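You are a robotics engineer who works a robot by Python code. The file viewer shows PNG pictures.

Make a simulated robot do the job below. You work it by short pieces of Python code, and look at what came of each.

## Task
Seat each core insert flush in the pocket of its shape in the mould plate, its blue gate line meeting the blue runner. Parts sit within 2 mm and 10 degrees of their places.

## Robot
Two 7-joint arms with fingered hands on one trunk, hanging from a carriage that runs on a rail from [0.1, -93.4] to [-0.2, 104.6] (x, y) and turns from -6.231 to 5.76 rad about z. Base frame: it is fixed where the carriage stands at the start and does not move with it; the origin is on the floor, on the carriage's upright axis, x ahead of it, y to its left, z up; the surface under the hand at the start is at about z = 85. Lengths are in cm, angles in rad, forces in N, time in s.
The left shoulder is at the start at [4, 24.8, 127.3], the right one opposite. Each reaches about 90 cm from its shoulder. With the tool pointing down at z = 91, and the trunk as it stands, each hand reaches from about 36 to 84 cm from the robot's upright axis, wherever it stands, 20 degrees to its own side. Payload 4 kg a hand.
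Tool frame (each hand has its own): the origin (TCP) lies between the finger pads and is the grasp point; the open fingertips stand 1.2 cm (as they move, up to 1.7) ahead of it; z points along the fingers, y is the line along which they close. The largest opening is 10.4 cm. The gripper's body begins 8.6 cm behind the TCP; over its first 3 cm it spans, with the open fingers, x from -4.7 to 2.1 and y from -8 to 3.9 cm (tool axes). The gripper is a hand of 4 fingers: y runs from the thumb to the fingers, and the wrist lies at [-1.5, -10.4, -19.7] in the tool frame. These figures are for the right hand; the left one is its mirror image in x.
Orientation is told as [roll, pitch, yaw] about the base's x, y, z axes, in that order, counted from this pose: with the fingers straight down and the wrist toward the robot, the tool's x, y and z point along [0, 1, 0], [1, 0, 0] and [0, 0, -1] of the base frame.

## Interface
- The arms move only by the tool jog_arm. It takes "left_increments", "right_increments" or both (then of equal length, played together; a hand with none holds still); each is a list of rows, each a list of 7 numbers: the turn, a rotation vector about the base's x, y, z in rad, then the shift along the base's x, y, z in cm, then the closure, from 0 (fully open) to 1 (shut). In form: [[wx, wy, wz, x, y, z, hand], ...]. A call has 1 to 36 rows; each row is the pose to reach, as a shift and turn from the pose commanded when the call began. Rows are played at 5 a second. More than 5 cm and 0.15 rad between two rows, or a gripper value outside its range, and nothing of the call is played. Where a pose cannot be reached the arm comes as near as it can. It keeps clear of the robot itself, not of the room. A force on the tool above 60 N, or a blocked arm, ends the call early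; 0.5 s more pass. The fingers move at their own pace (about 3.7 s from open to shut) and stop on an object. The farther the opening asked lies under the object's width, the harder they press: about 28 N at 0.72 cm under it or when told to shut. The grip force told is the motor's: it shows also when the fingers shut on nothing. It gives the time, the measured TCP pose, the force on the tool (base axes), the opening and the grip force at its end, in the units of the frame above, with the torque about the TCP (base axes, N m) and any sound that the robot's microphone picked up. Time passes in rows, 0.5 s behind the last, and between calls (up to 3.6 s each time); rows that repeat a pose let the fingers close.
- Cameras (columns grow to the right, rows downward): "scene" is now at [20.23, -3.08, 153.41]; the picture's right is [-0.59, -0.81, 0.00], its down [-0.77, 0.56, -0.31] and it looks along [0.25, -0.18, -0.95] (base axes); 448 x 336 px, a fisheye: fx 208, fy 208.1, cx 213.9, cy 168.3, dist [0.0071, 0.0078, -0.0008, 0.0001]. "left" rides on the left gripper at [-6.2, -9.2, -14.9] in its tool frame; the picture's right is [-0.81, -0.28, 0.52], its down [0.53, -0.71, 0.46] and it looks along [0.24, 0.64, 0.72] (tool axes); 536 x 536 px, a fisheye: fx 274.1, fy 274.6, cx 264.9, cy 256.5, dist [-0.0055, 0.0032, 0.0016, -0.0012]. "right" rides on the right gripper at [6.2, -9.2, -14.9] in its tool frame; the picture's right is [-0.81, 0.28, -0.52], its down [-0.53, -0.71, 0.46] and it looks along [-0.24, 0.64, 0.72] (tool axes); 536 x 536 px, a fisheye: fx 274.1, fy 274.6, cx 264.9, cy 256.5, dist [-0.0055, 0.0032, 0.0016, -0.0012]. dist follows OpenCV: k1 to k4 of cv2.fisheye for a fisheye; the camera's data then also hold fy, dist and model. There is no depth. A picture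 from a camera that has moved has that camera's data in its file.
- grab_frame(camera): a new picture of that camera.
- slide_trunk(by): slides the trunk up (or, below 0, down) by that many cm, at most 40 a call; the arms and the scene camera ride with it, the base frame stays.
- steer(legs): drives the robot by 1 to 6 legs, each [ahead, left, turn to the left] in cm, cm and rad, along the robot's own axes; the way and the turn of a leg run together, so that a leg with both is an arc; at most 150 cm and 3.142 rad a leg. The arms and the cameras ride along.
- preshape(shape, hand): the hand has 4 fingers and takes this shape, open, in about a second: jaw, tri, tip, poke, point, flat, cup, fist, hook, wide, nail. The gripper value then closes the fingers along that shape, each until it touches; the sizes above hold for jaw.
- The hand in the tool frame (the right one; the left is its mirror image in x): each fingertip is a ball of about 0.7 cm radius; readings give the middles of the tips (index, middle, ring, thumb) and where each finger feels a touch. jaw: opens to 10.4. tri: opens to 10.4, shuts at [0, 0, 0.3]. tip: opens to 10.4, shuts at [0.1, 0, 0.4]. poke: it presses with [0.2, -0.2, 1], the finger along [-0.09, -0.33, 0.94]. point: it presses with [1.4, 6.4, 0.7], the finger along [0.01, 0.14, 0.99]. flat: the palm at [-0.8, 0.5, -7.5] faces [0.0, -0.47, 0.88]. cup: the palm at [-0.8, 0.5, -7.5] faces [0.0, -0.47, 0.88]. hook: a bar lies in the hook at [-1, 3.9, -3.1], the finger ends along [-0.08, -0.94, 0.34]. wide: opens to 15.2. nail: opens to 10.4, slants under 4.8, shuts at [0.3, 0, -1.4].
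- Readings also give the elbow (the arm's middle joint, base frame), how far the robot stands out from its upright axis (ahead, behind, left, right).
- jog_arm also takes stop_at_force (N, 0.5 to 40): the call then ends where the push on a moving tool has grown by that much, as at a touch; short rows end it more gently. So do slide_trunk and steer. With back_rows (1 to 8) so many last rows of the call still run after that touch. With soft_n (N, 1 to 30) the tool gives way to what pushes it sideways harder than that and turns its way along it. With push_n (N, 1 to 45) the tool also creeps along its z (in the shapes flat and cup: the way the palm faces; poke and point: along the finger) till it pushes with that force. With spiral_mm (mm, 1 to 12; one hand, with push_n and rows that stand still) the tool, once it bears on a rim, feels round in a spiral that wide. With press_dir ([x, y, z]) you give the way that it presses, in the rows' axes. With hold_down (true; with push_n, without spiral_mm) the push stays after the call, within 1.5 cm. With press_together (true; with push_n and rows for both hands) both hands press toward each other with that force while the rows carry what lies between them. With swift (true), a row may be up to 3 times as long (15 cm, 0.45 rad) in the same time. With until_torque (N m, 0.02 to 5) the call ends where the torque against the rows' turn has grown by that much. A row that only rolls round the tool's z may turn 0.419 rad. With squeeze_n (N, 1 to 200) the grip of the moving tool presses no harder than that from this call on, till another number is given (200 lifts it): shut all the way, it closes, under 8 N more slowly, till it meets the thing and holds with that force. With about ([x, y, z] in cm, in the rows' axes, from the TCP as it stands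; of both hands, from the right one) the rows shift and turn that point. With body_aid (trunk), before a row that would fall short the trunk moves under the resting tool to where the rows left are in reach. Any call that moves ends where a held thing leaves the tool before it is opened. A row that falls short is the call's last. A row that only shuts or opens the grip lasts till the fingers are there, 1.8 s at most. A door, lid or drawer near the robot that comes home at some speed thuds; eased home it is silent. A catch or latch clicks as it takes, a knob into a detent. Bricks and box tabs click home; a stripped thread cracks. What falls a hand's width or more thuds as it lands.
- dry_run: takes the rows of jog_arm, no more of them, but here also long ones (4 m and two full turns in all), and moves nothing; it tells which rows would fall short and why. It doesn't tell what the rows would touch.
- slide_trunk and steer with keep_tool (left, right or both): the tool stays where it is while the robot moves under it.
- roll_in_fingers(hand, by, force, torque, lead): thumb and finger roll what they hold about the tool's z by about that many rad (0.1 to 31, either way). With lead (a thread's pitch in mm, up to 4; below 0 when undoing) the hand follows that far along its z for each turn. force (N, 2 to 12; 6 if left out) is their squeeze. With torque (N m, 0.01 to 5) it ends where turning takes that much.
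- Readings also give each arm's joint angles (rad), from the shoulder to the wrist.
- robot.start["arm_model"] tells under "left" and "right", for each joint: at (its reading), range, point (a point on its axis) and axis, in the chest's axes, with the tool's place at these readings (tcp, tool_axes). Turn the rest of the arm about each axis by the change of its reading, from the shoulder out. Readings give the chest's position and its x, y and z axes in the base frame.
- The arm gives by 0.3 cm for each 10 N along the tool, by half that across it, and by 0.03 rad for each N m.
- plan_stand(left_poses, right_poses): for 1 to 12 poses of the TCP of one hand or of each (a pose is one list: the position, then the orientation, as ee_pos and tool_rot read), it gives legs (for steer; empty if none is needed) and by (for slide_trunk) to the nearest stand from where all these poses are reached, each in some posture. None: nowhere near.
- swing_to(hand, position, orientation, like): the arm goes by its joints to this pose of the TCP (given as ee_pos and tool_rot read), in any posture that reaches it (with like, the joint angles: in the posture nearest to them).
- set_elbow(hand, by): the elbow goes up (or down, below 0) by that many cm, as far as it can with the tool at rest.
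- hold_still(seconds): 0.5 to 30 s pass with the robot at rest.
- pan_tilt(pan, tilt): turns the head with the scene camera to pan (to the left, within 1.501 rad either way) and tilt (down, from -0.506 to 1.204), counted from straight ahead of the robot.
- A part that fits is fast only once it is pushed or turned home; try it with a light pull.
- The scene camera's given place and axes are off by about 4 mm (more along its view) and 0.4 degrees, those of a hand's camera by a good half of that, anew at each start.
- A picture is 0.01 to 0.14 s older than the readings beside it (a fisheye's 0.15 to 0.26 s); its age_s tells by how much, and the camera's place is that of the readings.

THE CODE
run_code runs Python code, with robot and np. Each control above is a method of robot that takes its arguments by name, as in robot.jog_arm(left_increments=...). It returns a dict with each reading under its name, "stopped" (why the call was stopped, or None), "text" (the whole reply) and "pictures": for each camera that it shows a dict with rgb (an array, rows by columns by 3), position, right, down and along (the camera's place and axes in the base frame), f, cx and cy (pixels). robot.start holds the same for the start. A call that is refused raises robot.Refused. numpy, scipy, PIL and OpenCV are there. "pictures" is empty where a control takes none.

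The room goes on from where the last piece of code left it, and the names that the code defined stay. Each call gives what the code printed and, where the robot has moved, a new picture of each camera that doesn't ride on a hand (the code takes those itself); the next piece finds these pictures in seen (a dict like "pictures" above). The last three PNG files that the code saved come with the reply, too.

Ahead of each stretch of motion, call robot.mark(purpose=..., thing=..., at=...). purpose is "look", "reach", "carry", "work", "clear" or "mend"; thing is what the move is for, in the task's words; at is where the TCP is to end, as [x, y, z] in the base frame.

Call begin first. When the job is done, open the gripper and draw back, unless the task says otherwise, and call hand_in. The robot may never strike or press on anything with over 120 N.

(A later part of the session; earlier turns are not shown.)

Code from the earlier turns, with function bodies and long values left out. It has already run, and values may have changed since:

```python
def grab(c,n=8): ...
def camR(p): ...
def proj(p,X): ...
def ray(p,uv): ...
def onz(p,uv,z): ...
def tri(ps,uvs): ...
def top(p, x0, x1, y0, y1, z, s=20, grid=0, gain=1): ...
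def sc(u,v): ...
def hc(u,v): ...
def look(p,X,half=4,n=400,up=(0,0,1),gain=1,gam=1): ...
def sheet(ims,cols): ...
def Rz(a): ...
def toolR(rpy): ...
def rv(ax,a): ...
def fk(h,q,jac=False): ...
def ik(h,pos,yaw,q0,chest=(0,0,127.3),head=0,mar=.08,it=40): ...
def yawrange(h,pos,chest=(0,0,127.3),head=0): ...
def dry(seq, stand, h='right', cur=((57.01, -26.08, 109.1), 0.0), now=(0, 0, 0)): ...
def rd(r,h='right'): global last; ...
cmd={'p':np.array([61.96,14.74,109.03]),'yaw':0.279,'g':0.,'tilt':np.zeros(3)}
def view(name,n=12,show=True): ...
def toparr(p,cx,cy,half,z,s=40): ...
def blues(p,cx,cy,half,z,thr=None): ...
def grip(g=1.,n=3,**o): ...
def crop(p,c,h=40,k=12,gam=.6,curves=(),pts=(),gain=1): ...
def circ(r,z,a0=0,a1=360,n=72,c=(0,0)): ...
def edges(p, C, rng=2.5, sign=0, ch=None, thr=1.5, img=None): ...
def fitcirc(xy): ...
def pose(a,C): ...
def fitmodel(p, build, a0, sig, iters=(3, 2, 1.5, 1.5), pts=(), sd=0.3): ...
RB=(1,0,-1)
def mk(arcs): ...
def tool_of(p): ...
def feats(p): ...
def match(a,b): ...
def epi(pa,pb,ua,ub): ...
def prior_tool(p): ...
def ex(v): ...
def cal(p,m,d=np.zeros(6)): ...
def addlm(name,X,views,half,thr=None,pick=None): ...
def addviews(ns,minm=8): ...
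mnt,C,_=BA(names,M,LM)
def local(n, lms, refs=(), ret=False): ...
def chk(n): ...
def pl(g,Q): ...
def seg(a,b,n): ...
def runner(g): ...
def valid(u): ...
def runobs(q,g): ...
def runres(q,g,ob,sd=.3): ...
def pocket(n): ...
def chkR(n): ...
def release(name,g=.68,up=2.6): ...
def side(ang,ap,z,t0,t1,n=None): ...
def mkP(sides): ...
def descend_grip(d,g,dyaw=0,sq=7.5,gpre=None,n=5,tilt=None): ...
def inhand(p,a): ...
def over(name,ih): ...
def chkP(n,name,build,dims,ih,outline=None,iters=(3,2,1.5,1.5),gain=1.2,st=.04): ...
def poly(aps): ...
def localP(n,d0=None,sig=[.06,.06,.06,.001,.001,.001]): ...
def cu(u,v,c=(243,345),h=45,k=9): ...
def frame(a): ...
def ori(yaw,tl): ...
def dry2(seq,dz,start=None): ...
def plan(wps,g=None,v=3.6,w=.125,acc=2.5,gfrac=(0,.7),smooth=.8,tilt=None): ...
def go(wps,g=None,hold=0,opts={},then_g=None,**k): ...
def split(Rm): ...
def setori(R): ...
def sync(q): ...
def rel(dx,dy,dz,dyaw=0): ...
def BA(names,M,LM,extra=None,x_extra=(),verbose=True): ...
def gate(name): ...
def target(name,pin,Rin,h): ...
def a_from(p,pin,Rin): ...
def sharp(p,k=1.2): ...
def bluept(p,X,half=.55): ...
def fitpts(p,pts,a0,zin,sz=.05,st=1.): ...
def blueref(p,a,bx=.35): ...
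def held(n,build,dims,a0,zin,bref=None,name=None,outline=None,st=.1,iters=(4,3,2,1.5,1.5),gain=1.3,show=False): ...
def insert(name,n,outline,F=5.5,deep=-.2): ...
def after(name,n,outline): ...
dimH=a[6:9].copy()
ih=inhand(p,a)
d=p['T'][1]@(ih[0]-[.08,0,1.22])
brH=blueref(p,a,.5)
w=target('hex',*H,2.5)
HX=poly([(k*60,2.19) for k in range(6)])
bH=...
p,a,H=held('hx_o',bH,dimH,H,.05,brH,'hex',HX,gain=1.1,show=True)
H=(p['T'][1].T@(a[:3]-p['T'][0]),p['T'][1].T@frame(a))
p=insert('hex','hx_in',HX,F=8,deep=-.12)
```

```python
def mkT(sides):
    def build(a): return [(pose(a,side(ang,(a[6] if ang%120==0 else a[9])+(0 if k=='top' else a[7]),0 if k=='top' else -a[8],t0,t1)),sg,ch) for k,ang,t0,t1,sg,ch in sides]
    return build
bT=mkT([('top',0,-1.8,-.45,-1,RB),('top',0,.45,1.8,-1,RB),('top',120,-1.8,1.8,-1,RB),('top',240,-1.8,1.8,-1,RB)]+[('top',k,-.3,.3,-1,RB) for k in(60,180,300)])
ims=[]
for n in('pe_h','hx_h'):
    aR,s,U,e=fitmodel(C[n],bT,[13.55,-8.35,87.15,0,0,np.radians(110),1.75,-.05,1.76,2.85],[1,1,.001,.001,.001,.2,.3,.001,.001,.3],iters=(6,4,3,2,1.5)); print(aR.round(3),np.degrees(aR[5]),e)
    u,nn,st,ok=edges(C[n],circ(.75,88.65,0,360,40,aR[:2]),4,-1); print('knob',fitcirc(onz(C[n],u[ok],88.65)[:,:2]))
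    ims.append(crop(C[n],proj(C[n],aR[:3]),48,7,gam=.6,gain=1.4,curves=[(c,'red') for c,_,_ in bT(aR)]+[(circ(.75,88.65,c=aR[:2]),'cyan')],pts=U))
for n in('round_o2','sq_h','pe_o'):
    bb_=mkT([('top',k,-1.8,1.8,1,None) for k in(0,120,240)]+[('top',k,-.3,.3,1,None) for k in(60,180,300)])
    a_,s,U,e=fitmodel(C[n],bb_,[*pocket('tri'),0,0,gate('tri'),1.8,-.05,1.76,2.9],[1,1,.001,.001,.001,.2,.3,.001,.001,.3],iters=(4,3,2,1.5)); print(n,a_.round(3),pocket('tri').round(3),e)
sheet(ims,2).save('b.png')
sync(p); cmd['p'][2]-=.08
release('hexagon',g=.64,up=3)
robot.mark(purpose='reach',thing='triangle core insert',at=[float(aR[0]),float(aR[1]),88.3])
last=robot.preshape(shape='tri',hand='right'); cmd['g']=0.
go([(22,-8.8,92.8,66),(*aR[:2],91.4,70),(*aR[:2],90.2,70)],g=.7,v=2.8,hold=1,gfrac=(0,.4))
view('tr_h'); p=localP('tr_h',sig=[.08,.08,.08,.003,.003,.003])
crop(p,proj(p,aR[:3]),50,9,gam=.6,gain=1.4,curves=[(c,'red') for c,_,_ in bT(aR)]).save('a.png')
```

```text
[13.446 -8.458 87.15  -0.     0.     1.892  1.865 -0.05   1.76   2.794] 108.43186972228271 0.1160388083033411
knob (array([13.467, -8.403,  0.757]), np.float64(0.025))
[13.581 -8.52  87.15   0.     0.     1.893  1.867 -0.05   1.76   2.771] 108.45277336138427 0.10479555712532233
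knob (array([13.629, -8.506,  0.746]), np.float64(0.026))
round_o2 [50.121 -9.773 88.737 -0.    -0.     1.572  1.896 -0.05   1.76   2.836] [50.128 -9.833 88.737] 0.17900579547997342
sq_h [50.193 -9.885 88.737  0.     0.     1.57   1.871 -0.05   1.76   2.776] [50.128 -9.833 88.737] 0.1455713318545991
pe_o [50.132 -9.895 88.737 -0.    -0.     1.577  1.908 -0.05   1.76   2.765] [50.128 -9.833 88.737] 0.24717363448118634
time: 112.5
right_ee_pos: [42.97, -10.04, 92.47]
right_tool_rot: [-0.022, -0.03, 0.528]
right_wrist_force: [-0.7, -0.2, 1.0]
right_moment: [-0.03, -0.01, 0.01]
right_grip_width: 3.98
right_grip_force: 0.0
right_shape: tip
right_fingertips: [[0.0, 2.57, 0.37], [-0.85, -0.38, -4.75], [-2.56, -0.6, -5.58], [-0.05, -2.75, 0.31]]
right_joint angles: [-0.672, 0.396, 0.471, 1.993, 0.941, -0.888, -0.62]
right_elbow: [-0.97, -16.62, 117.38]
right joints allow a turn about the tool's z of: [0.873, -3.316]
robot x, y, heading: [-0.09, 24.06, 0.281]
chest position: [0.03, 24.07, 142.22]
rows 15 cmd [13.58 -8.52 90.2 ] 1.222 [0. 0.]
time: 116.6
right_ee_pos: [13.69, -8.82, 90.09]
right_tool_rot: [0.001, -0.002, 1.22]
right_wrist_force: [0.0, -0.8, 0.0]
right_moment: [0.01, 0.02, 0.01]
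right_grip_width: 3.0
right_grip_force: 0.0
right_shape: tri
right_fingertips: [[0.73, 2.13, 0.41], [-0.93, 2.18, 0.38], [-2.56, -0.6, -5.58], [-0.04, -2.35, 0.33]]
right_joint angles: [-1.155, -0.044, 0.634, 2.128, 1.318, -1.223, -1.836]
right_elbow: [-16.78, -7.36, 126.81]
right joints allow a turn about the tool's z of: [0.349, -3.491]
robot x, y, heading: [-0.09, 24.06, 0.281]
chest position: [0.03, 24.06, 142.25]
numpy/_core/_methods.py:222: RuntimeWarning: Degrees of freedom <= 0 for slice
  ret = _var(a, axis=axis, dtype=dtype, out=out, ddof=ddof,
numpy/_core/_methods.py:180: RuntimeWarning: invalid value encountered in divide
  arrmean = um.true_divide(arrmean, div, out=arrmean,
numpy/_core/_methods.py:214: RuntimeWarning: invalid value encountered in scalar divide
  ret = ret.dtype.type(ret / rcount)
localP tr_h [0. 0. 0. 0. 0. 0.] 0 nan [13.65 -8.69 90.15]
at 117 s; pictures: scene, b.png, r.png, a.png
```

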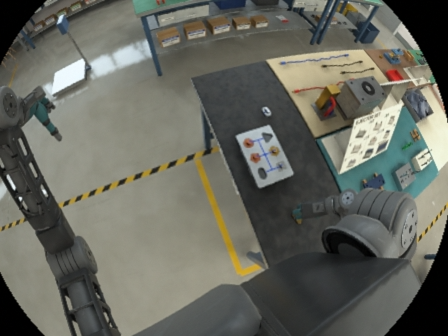

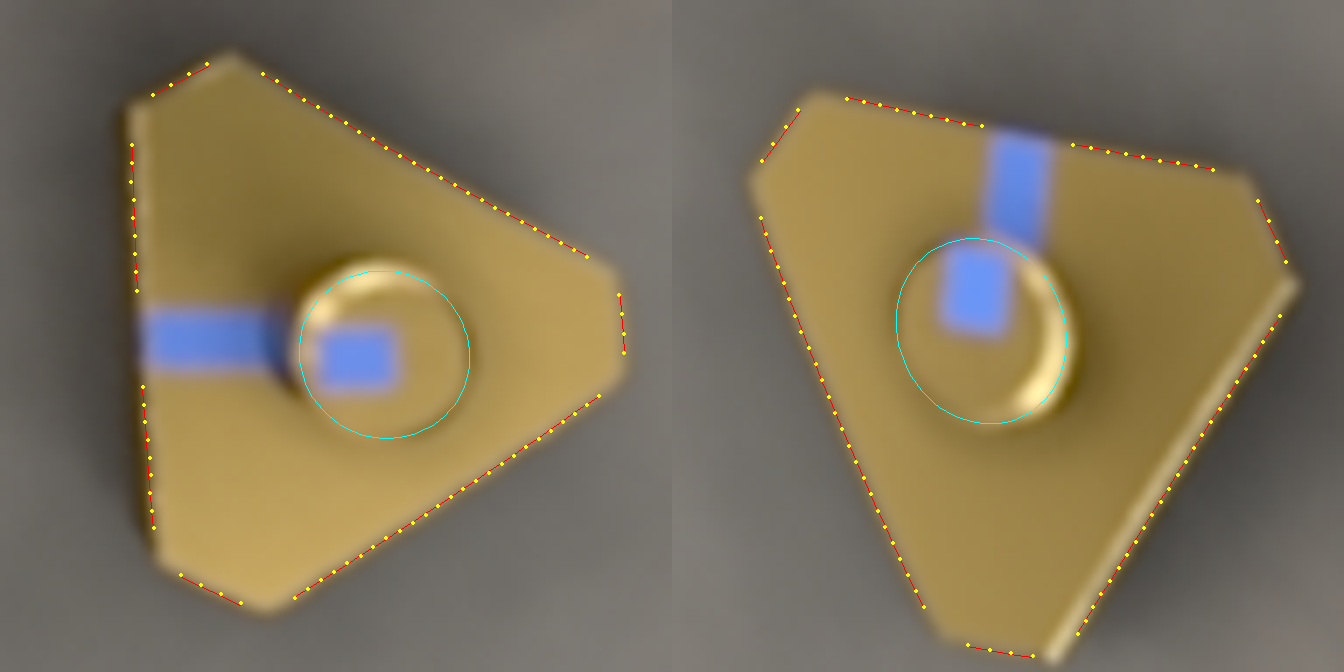

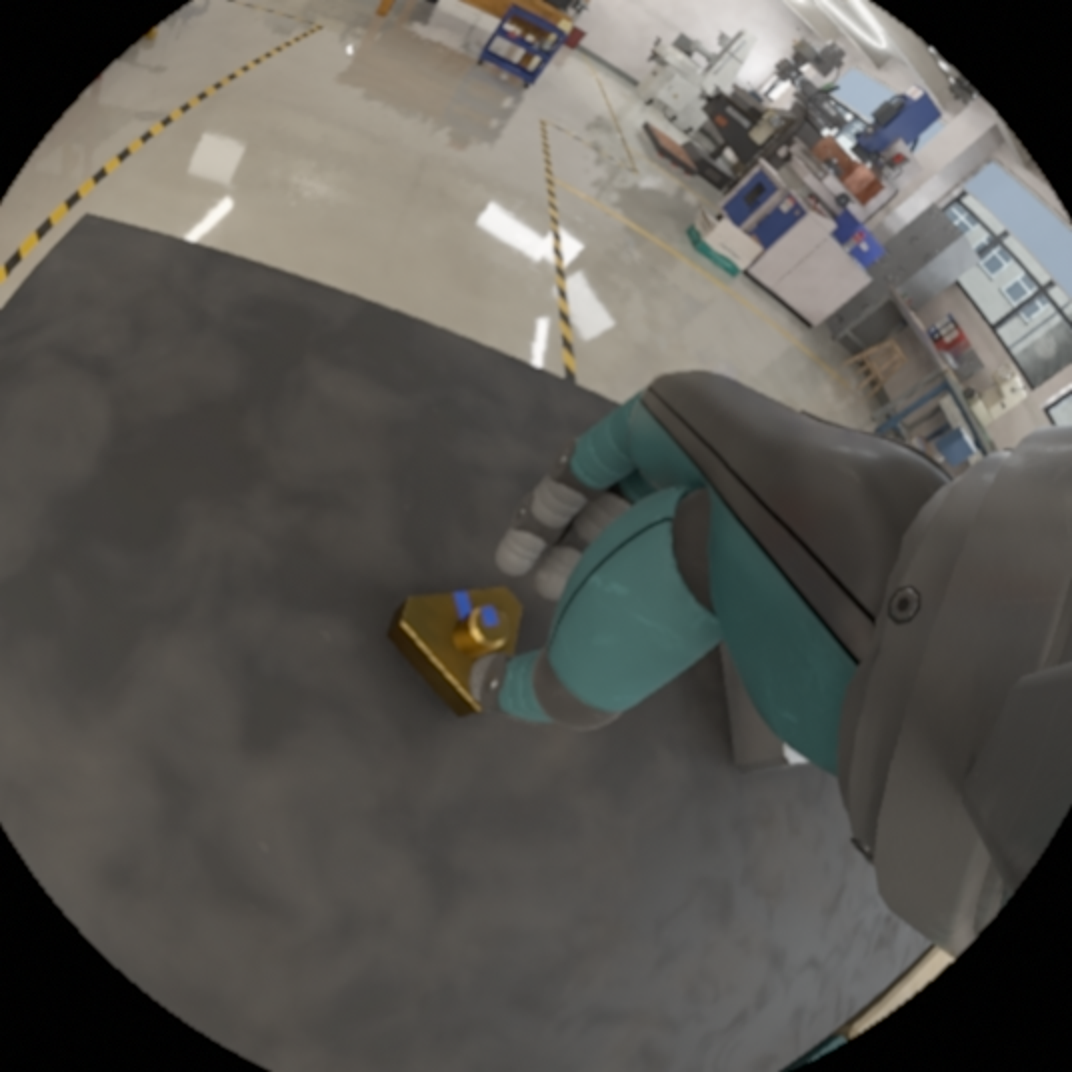

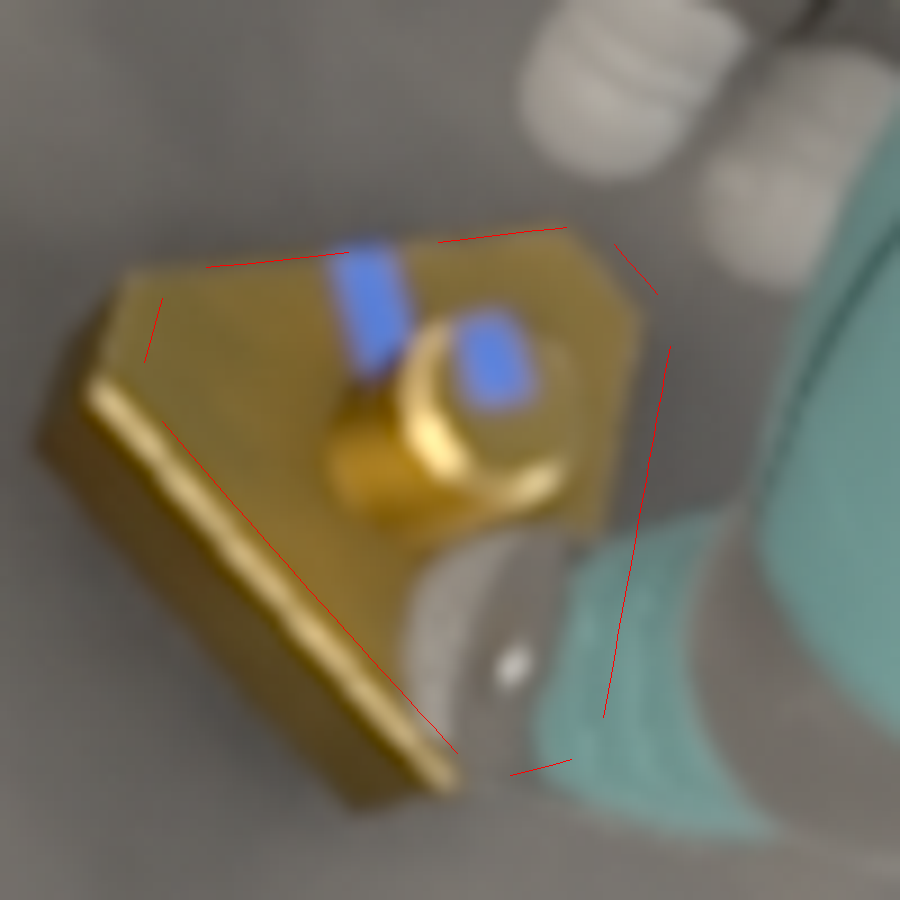

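```python
import warnings; warnings.filterwarnings('ignore')
bT=mkT([('top',0,-1.8,-.45,-1,RB),('top',0,.45,1.8,-1,RB),('top',120,-1.8,1.8,-1,None),('top',240,.1,1.8,-1,RB),('top',60,-.3,.3,-1,None),('top',300,-.3,.3,-1,RB),('bot',120,-1.8,1.8,-1,RB),('bot',60,-.3,.3,-1,RB)])
a,s,U,e=fitmodel(p,bT,[13.25,-8.65,87.1,0,0,aR[5],1.866,-.05,1.76,2.78],[1,1,.1,.001,.001,.2,.015,.02,.1,.015],iters=(4,3,2,1.5)); print(a.round(3),s.round(3),e,inhand(p,a))
dimT=a[6:10].copy(); sync(p); ih=inhand(p,a)
d=p['T'][1]@(ih[0]-[.1,0,1.28]); print(d)
go([rel(d[0]*.85,d[1]*.85,d[2]*.4),rel(d[0]*.85,d[1]*.85,d[2])],g=.78,v=.7,acc=2,gfrac=(.3,1),hold=1,opts=dict(stop_at_force=3))
bT=mkT([('top',0,.45,1.8,-1,RB),('top',120,-1.8,1.,-1,None),('top',60,-.3,.3,-1,None),('bot',120,-1.8,1.8,-1,RB),('bot',60,-.3,.3,-1,RB)])
H=(np.array([.1,0,1.25]),p['T'][1].T@frame(a))
p,a,H=held('tr_p',bT,dimT,H,.1,st=.003)
```

```text
[13.205 -8.644 87.156  0.    -0.     1.893  1.869 -0.059  1.744  2.786] [0.031 0.026 0.067 0.001 0.001 0.003 0.007 0.017 0.042 0.011] 0.1480149960596468 (array([ 0.42958019, -0.11752603,  2.99862937]), np.float64(0.6715111234490836))
[-0.35163718  0.00725987 -1.71826103]
rows 6 cmd [13.35 -8.68 88.44] 1.222 [0.003 0.001]
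time: 118.3
right_ee_pos: [13.38, -8.47, 88.4]
right_tool_rot: [0.003, -0.002, 1.22]
right_wrist_force: [-0.8, 0.0, -1.4]
right_moment: [0.0, 0.0, 0.01]
right_grip_width: 2.36
right_grip_force: 0.0
right_shape: tri
right_fingertips: [[0.8, 1.8, 0.31], [-0.93, 1.72, 0.27], [-2.44, -0.77, -5.69], [0.13, -1.48, 0.27]]
right_touch: [-, -, -, [0.02, -0.7, 0.21]]
right_joint angles: [-1.147, -0.024, 0.602, 2.077, 1.319, -1.183, -1.859]
right_elbow: [-16.63, -7.48, 126.59]
right joints allow a turn about the tool's z of: [0.349, -4.014]
robot x, y, heading: [-0.09, 24.06, 0.281]
chest position: [0.03, 24.07, 142.24]
localP tr_p [0. 0. 0. 0. 0. 0.] 0 nan [13.35 -8.51 88.39]
fit [13.305 -8.498 87.185 -0.003  0.002  1.889] [0.027 0.034 0.081 0.003 0.003 0.004] 0.2 pin [ 0.04 -0.01  1.21] []
at 118 s; pictures: scene, a.png
```

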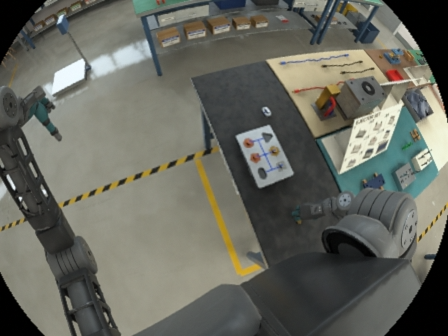

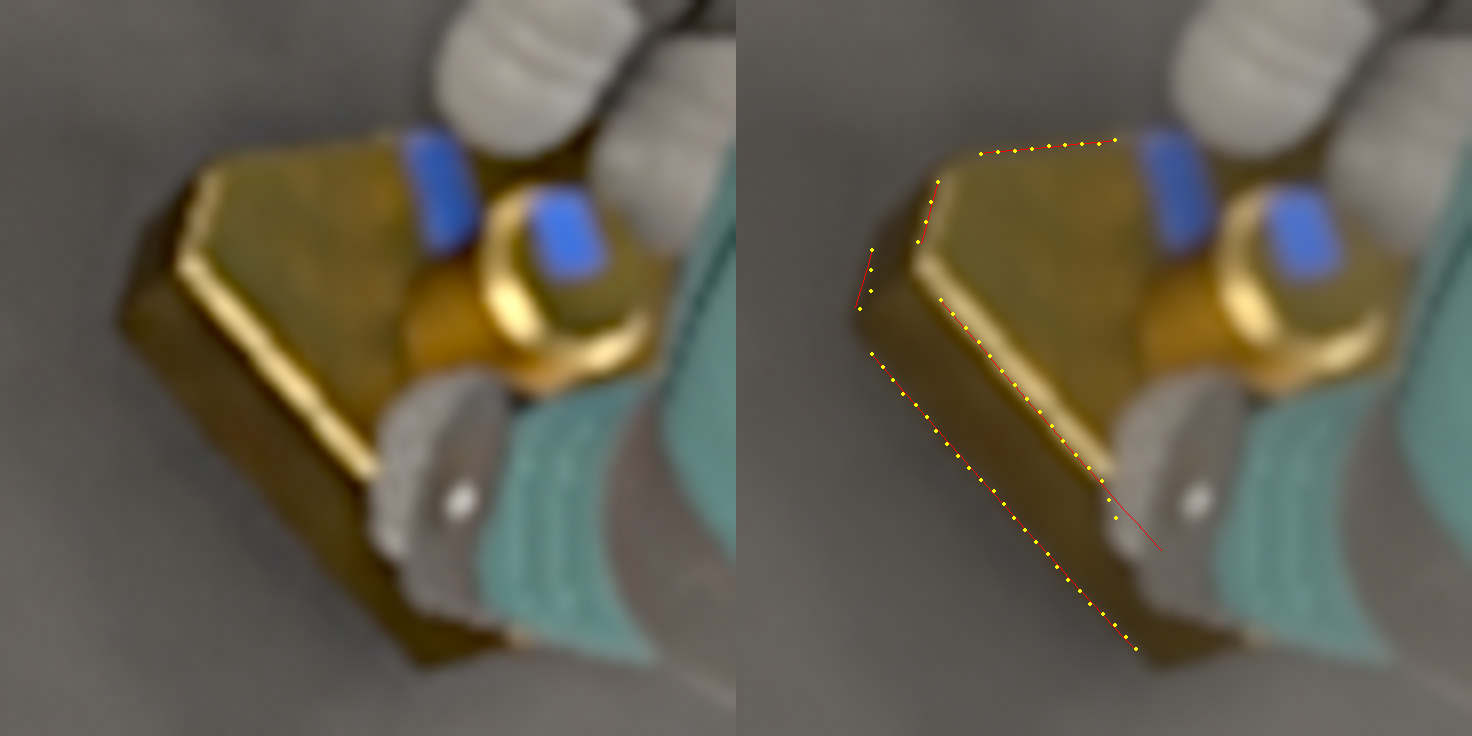

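```python
r=robot.jog_arm(right_increments=[[0,0,0,0,0,-.1,.945]]*4,squeeze_n=6.8); rd(r); cmd['g']=.945; cmd['p'][2]-=.1
bT=mkT([('top',0,.45,1.8,-1,RB),('top',120,-1.8,.5,-1,None),('top',60,-.3,.3,-1,None),('bot',120,-1.8,1.8,-1,RB),('bot',60,-.3,.3,-1,RB)])
H=(H[0]-[0,0,.1],H[1])
p,a,H=held('tr_g',bT,dimT,H,.06,st=.01); brT=blueref(p,a,.35); print(brT)
```

```text
time: 119.6
right_ee_pos: [13.41, -8.54, 88.29]
right_tool_rot: [0.003, -0.002, 1.22]
right_wrist_force: [-0.2, 0.5, 0.9]
right_mean force: [0.55, 0.38, 0.22]
right_moment: [-0.01, 0.01, 0.04]
right_grip_width: 1.15
right_grip_force: 6.4
right_shape: tri
right_fingertips: [[0.79, 1.03, 0.41], [-0.76, 1.23, 0.33], [-2.48, -0.72, -6.08], [0.05, -1.3, 0.33]]
right_touch: [[0.53, 0.62, 0.37], [-0.56, 0.73, 0.43], -, [0.03, -0.75, 0.34]]
right_joint angles: [-1.145, -0.024, 0.6, 2.075, 1.318, -1.183, -1.861]
right_elbow: [-16.3, -7.69, 126.13]
right joints allow a turn about the tool's z of: [0.349, -4.014]
robot x, y, heading: [-0.09, 24.06, 0.281]
chest position: [0.03, 24.08, 142.24]
localP tr_g [0. 0. 0. 0. 0. 0.] 0 nan [13.38 -8.54 88.32]
fit [13.312 -8.463 87.196 -0.003 -0.001  1.886] [0.019 0.024 0.056 0.006 0.006 0.006] 0.16 pin [0.08 0.05 1.12] []
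[ 0.3497486  -0.11233334  1.58004255]
at 120 s; pictures: scene, a.png
```

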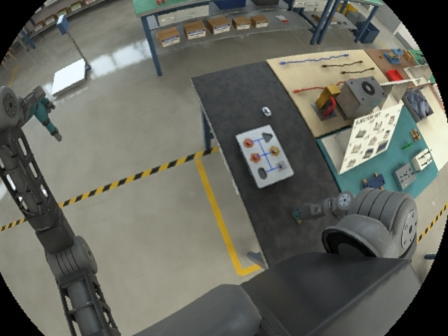

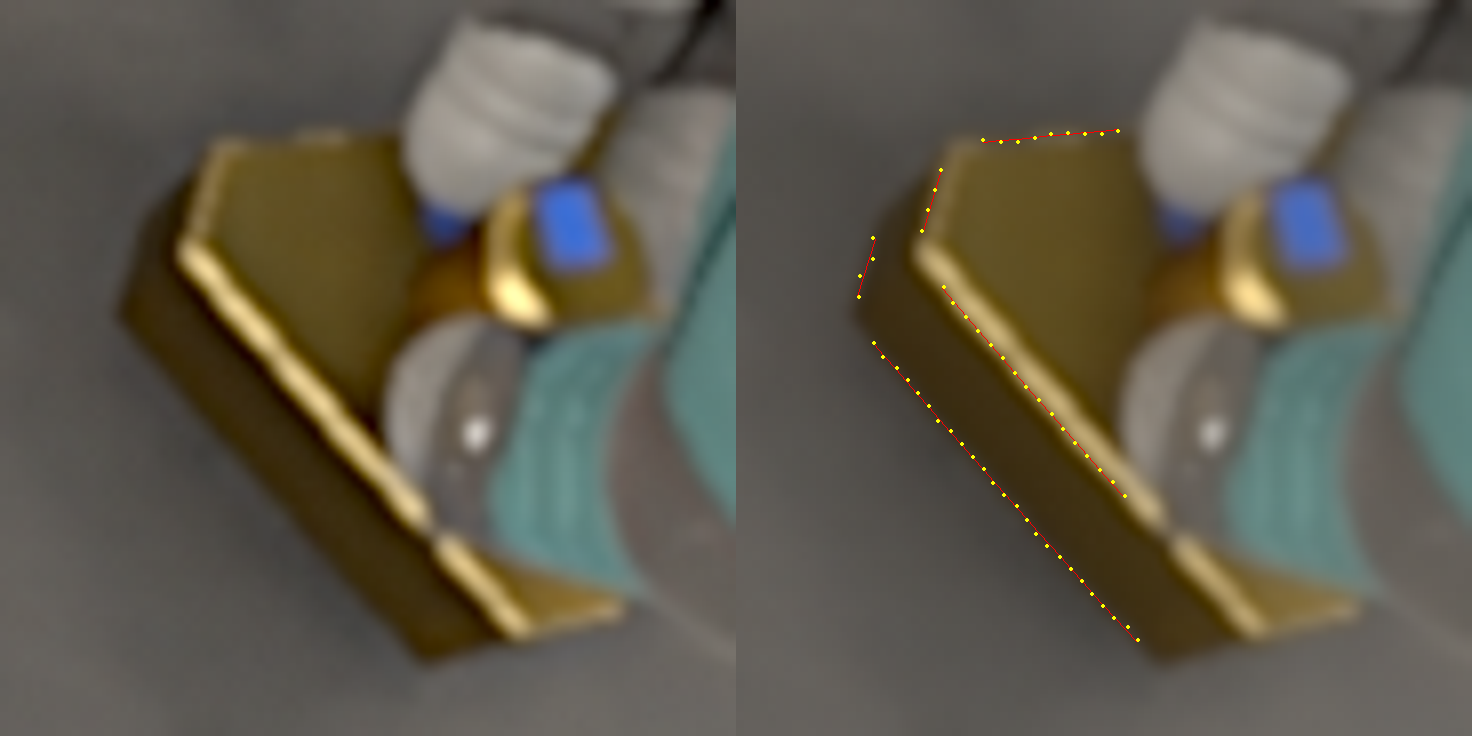

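```python
bT=mkT([('top',0,.55,1.8,-1,RB),('top',120,-1.8,1.8,-1,None),('top',60,-.3,.3,-1,None),('top',180,-.3,.3,-1,None),('bot',120,-1.8,1.8,-1,RB),('bot',60,-.3,.3,-1,RB)])
p,a,H=held('tr_g',bT,dimT,H,.06,st=.005); brT=blueref(p,a,.35)
sync(p)
robot.mark(purpose='carry',thing='triangle core insert',at=[float(v) for v in target('tri',*H,0)[:3]])
go([rel(0,0,1.3),(24,-9,91.5,64)],v=1.5,acc=3,hold=1)
p,a,H=held('tr_l',bT,dimT,H,.06,brT)
```

```text
localP tr_g [0. 0. 0. 0. 0. 0.] 0 nan [13.38 -8.54 88.32]
fit [13.302 -8.481 87.232 -0.003 -0.001  1.887] [0.016 0.015 0.039 0.004 0.004 0.004] 0.16 pin [0.09 0.03 1.09] []
rows 13 cmd [24.  -9.  91.5] 1.117 [0. 0.]
time: 122.4
right_ee_pos: [24.09, -9.06, 91.55]
right_tool_rot: [-0.002, 0.006, 1.117]
right_wrist_force: [-1.0, 0.4, -3.3]
right_moment: [0.01, -0.01, 0.02]
right_grip_width: 0.88
right_grip_force: 7.6
right_shape: tri
right_fingertips: [[0.94, 0.97, 0.4], [-0.91, 1.1, 0.48], [-2.48, -0.39, -6.59], [-0.06, -1.35, 0.3]]
right_touch: [[0.48, 0.57, 0.27], [-0.77, 0.74, 0.39], -, [-0.01, -0.73, 0.31]]
right_joint angles: [-0.965, 0.106, 0.637, 2.126, 1.246, -1.23, -1.51]
right_elbow: [-11.97, -10.92, 121.87]
right joints allow a turn about the tool's z of: [0.524, -3.142]
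robot x, y, heading: [-0.09, 24.06, 0.281]
chest position: [-0.05, 23.79, 142.22]
localP tr_l [0. 0. 0. 0. 0. 0.] 0 nan [23.99 -9.01 91.52]
blue 102.0 [0.42 0.56] [-1.2  1.8]
fit [23.888 -9.128 90.355 -0.062 -0.005  1.74 ] [0.016 0.013 0.037 0.006 0.005 0.005] 0.14 pin [ 0.04 -0.14  1.17] [array([0.3, 0. ])]
at 122 s; pictures: scene, a.png
```

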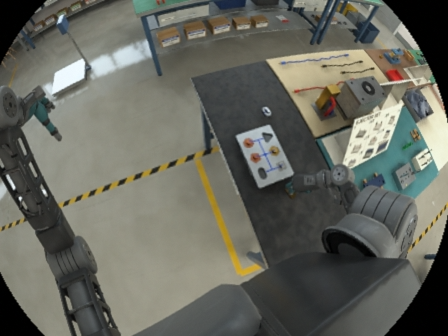

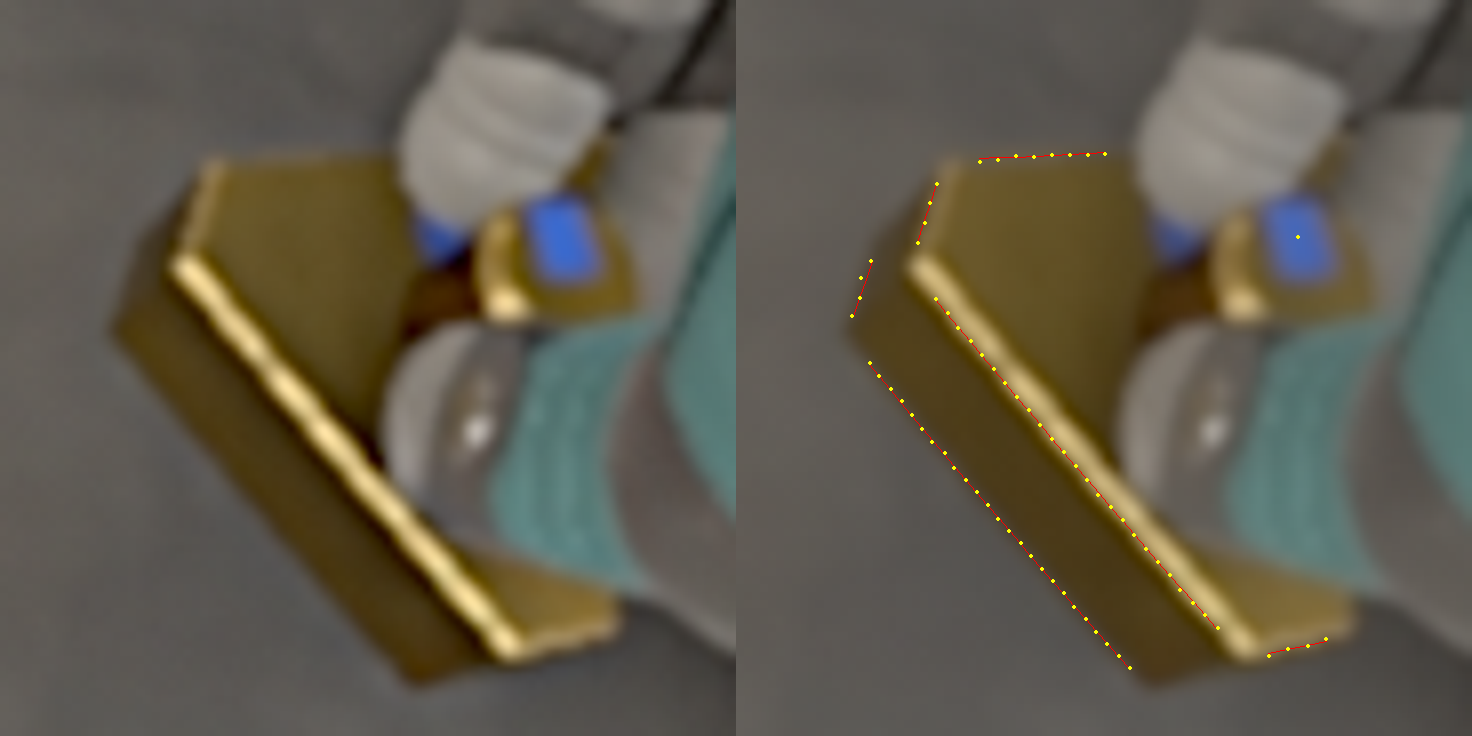

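```python
sync(p); w=target('tri',*H,2.6); print(np.round(w,3)); assert 45<w[3]<65
cmd['g']=1.
go([(26,-9.1,93.6,63),(31,-9.3,94.5,61,w[4]*.5,w[5]*.5),(w[0]-.8,w[1],94.5,*w[3:]),(w[0],w[1],w[2]+.7,*w[3:]),w],v=2.,w=.1,acc=4,hold=1)
TR=poly([(k*120,1.92) for k in range(3)]+[(60+k*120,2.84) for k in range(3)])
p,a,H=held('tr_o',bT,dimT,H,.06,brT,'tri',TR,gain=1.1,show=True)
```

```text
[50.241 -9.808 92.507 54.521  0.057 -0.004]
rows 20 cmd [50.24 -9.81 92.51] 0.952 [ 0.057 -0.004]
time: 126.6
right_ee_pos: [50.13, -9.94, 92.43]
right_tool_rot: [0.028, -0.045, 0.957]
right_wrist_force: [0.3, -0.1, -3.4]
right_moment: [0.01, 0.0, 0.02]
right_grip_width: 0.88
right_grip_force: 6.8
right_shape: tri
right_fingertips: [[0.94, 0.97, 0.4], [-0.91, 1.1, 0.48], [-2.48, -0.39, -6.59], [-0.06, -1.35, 0.3]]
right_touch: [[0.52, 0.58, 0.33], [-0.7, 0.71, 0.46], -, [-0.01, -0.69, 0.31]]
right_joint angles: [-0.274, 0.483, 0.447, 1.625, 1.178, -1.262, -1.136]
right_elbow: [10.47, -16.01, 114.44]
right joints allow a turn about the tool's z of: [1.571, -2.443]
robot x, y, heading: [-0.09, 24.06, 0.281]
chest position: [-0.06, 23.8, 142.25]
localP tr_o [ 0.008  0.037  0.035  0.    -0.     0.002] 53 0.06 [50.2  -9.89 92.5 ]
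blue 90.8 [0.43 0.55] [-0.3  0.1]
fit [50.087 -9.983 91.309 -0.071  0.007  1.55 ] [0.023 0.018 0.049 0.01  0.007 0.008] 0.18 pin [ 0.01 -0.19  1.18] [array([ 0. , -0.4])]
to go [ 0.055  0.291 -0.577] 1.36
at 127 s; pictures: scene, r.png, a.png
```

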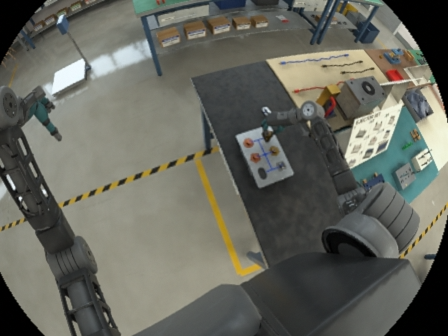

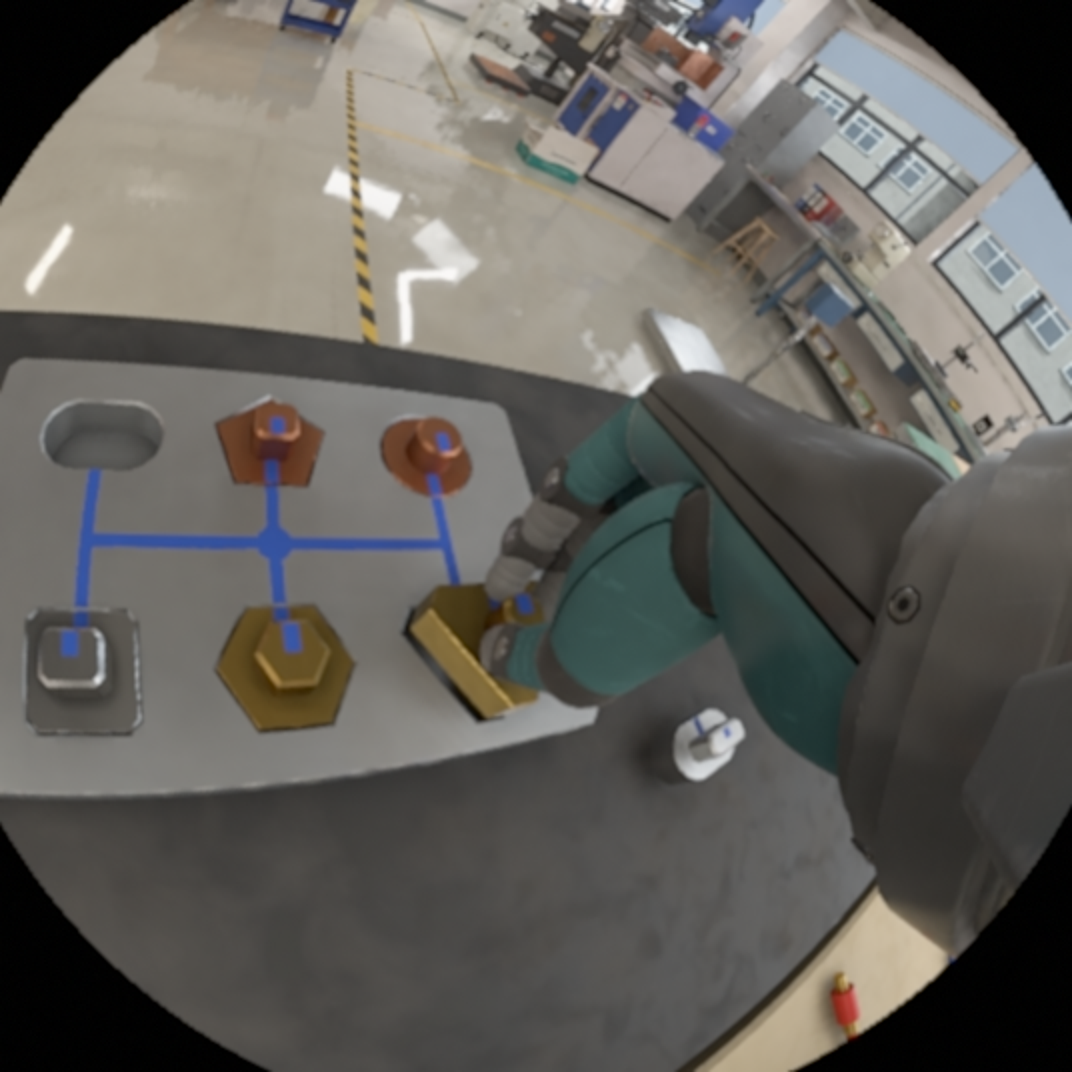

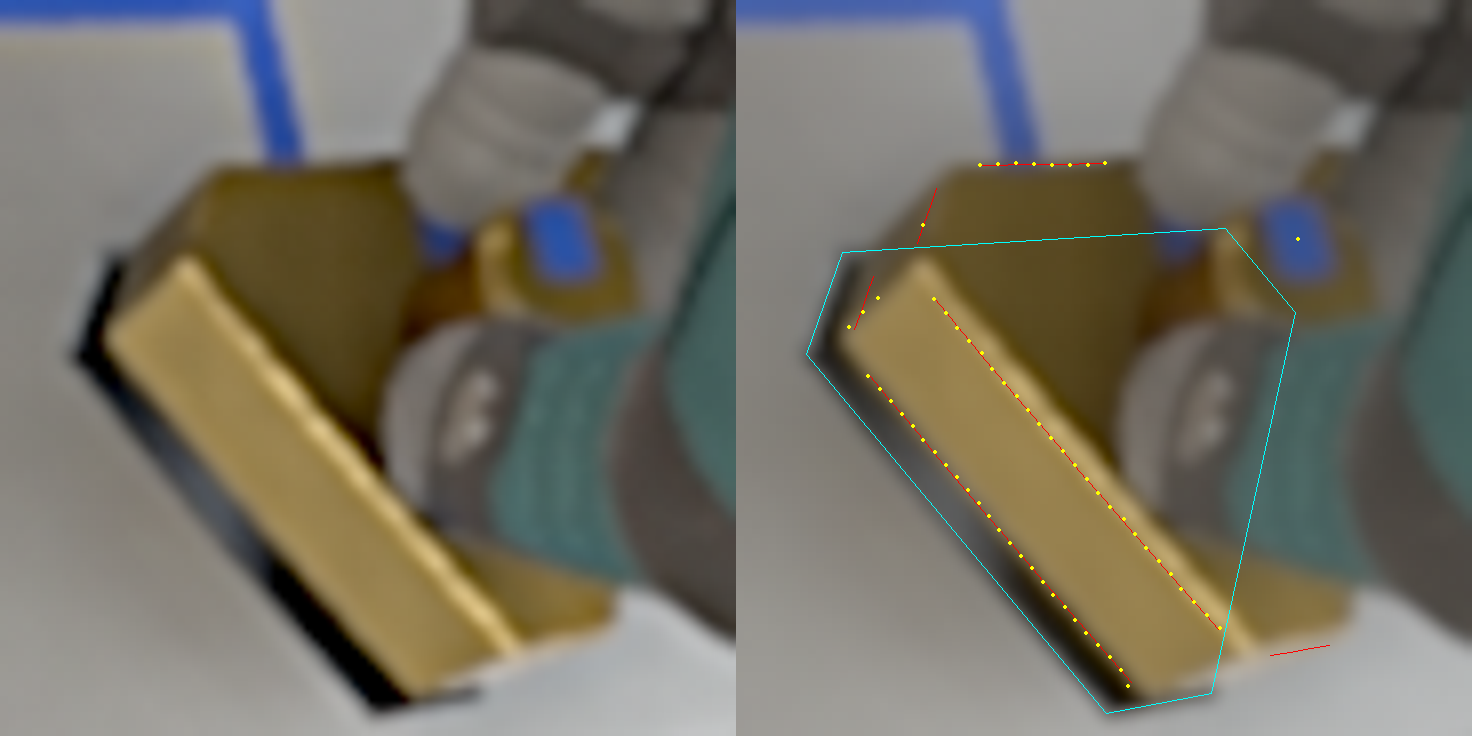

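```python
sync(p)
go([rel(.05,.25,-.22,1.3),rel(.05,.25,-.8,1.3),rel(.04,.12,-1.5,1.3),rel(.04,.12,-2.68,1.3)],v=.27,w=.04,acc=1.5,smooth=0,hold=1,opts=dict(stop_at_force=7))
p=after('tri','tr_in',TR)
```

```text
STOPPED stopped in row 6 (right hand): the force on the tool changed by as much as was asked; the commanded pose now lies on the row's line, as far along as the tool got
rows 13 cmd [50.18 -9.61 91.89] 0.979 [ 0.057 -0.005]
time: 128.3
right_ee_pos: [50.18, -9.61, 91.89]
right_tool_rot: [0.028, -0.05, 0.978]
right_wrist_force: [0.9, -0.3, -1.6]
right_moment: [-0.01, 0.02, 0.01]
right_grip_width: 1.01
right_grip_force: 6.3
right_shape: tri
right_fingertips: [[0.94, 0.97, 0.4], [-0.86, 1.13, 0.35], [-2.48, -0.39, -6.59], [-0.06, -1.35, 0.3]]
right_touch: [[0.49, 0.6, 0.42], [-0.59, 0.68, 0.25], -, [-0.21, -0.74, 0.29]]
right_joint angles: [-0.253, 0.471, 0.442, 1.6, 1.173, -1.272, -1.171]
right_elbow: [10.93, -15.31, 113.98]
right joints allow a turn about the tool's z of: [1.571, -2.443]
robot x, y, heading: [-0.09, 24.06, 0.281]
chest position: [-0.05, 23.79, 142.27]
stopped in row 6 (right hand): the force on the tool changed by as much as was asked; the commanded pose now lies on the row's line, as far along as the tool got
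localP tr_in [ 0.045  0.014 -0.016  0.    -0.     0.   ] 53 0.07 [50.29 -9.58 91.88]
insert - pocket [0.05 0.16 1.96]
at 128 s; pictures: scene, a.png
```

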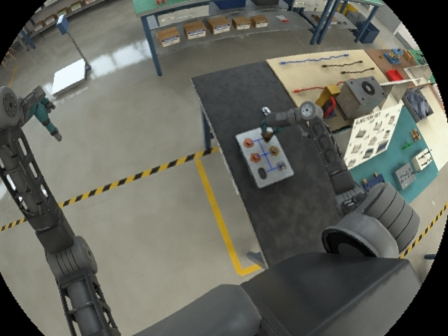

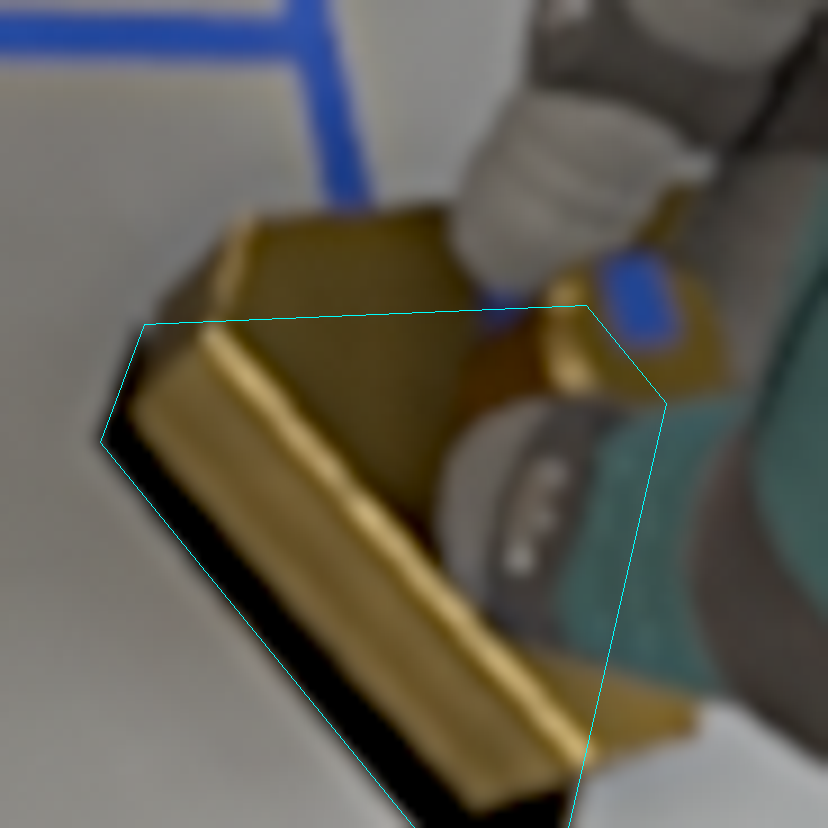

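```python
bT=mkT([('top',0,.55,1.8,-1,RB),('top',120,-1.8,1.8,-1,None),('top',60,-.3,.3,-1,None),('top',180,-.3,.3,-1,RB),('bot',120,-1.8,1.8,-1,RB)])
a0=a_from(p,*H); a0[3]=0; a0[1]+=.08; H0=(p['T'][1].T@(a0[:3]-p['T'][0]),p['T'][1].T@frame(a0))
p,a,H=held('tr_in',bT,dimT,H0,.06,brT,'tri',TR,gain=1.1)
```

```text
localP tr_in [ 0.045  0.014 -0.016  0.    -0.     0.   ] 53 0.07 [50.29 -9.58 91.88]
blue 84.9 [0.42 0.56] [ 0.5 -0.4]
fit [50.228 -9.549 90.628 -0.004  0.049  1.639] [0.017 0.014 0.035 0.008 0.007 0.008] 0.19 pin [ 0.03 -0.07  1.25] [array([-0., -0.])]
to go [-0.002 -0.275  0.106] -3.73
at 128 s; pictures: a.png
```

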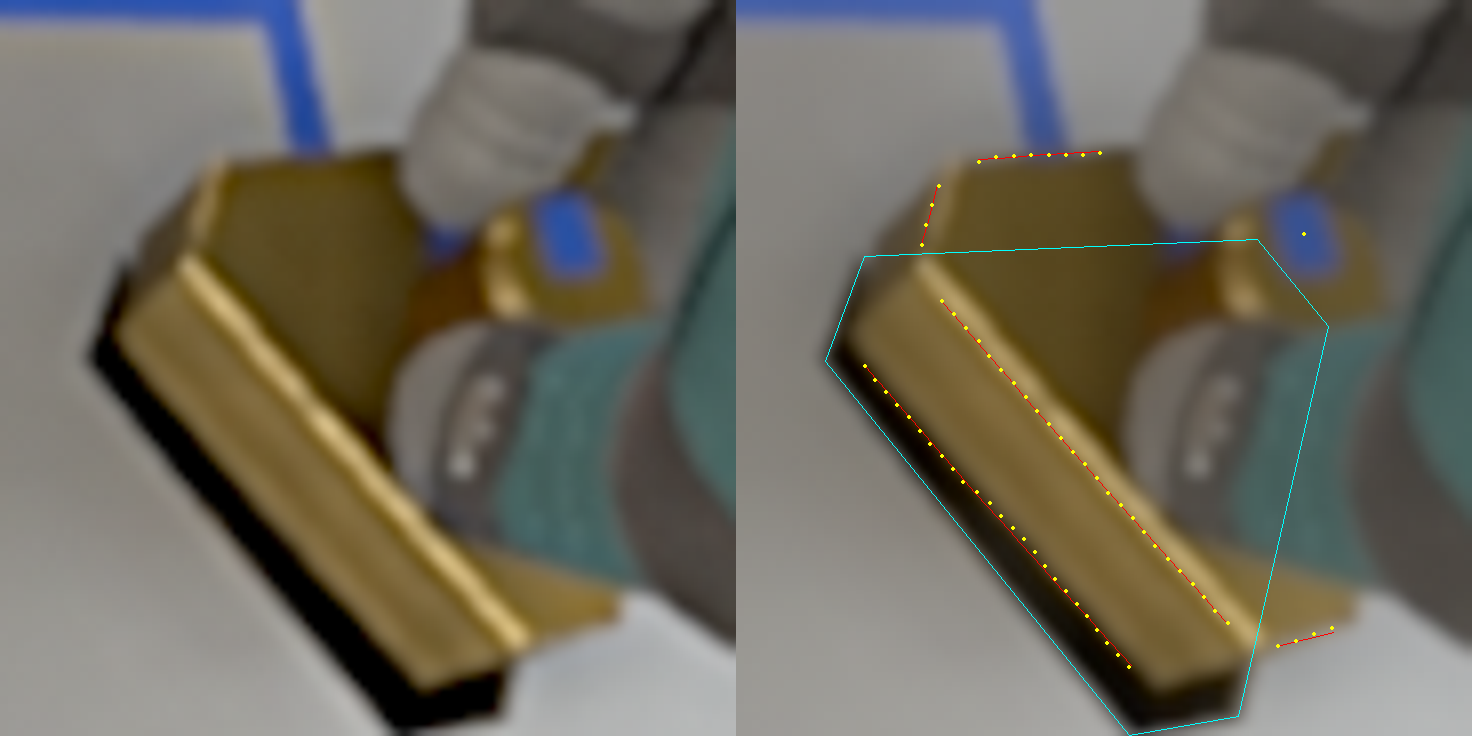

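```python
sync(p)
go([rel(0,-.05,.1,-.5),rel(-.03,-.26,.04,-3.3)],v=.12,w=.025,acc=1,smooth=0,hold=1,opts=dict(stop_at_force=6))
p,a,H=held('tr_in2',bT,dimT,H,.06,brT,'tri',TR,gain=1.1)
```

```text
rows 5 cmd [50.26 -9.84 91.92] 0.922 [ 0.058 -0.004]
time: 129.4
right_ee_pos: [50.42, -9.7, 91.97]
right_tool_rot: [0.033, -0.048, 0.918]
right_wrist_force: [-0.7, 0.5, -1.8]
right_moment: [0.03, 0.01, -0.02]
right_grip_width: 1.04
right_grip_force: 7.1
right_shape: tri
right_fingertips: [[0.94, 0.97, 0.4], [-0.91, 1.08, 0.38], [-2.48, -0.39, -6.59], [0.03, -1.18, 0.2]]
right_touch: [[0.45, 0.72, 0.39], [-0.61, 0.7, 0.28], -, [0.02, -0.68, 0.2]]
right_joint angles: [-0.264, 0.456, 0.454, 1.616, 1.15, -1.248, -1.122]
right_elbow: [10.45, -15.2, 114.29]
right joints allow a turn about the tool's z of: [1.571, -2.443]
robot x, y, heading: [-0.09, 24.06, 0.281]
chest position: [-0.08, 24.01, 142.26]
localP tr_in2 [-0.04   0.039 -0.059 -0.    -0.003  0.01 ] 53 0.09 [50.29 -9.67 91.87]
blue 82.3 [0.42 0.58] [-0.2 -0.1]
fit [50.253 -9.609 90.563 -0.002  0.052  1.603] [0.017 0.014 0.036 0.008 0.007 0.007] 0.14 pin [ 0.03 -0.04  1.31] [array([-0.1, -0. ])]
to go [-0.022 -0.22   0.17 ] -1.64
at 129 s; pictures: scene, a.png
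```

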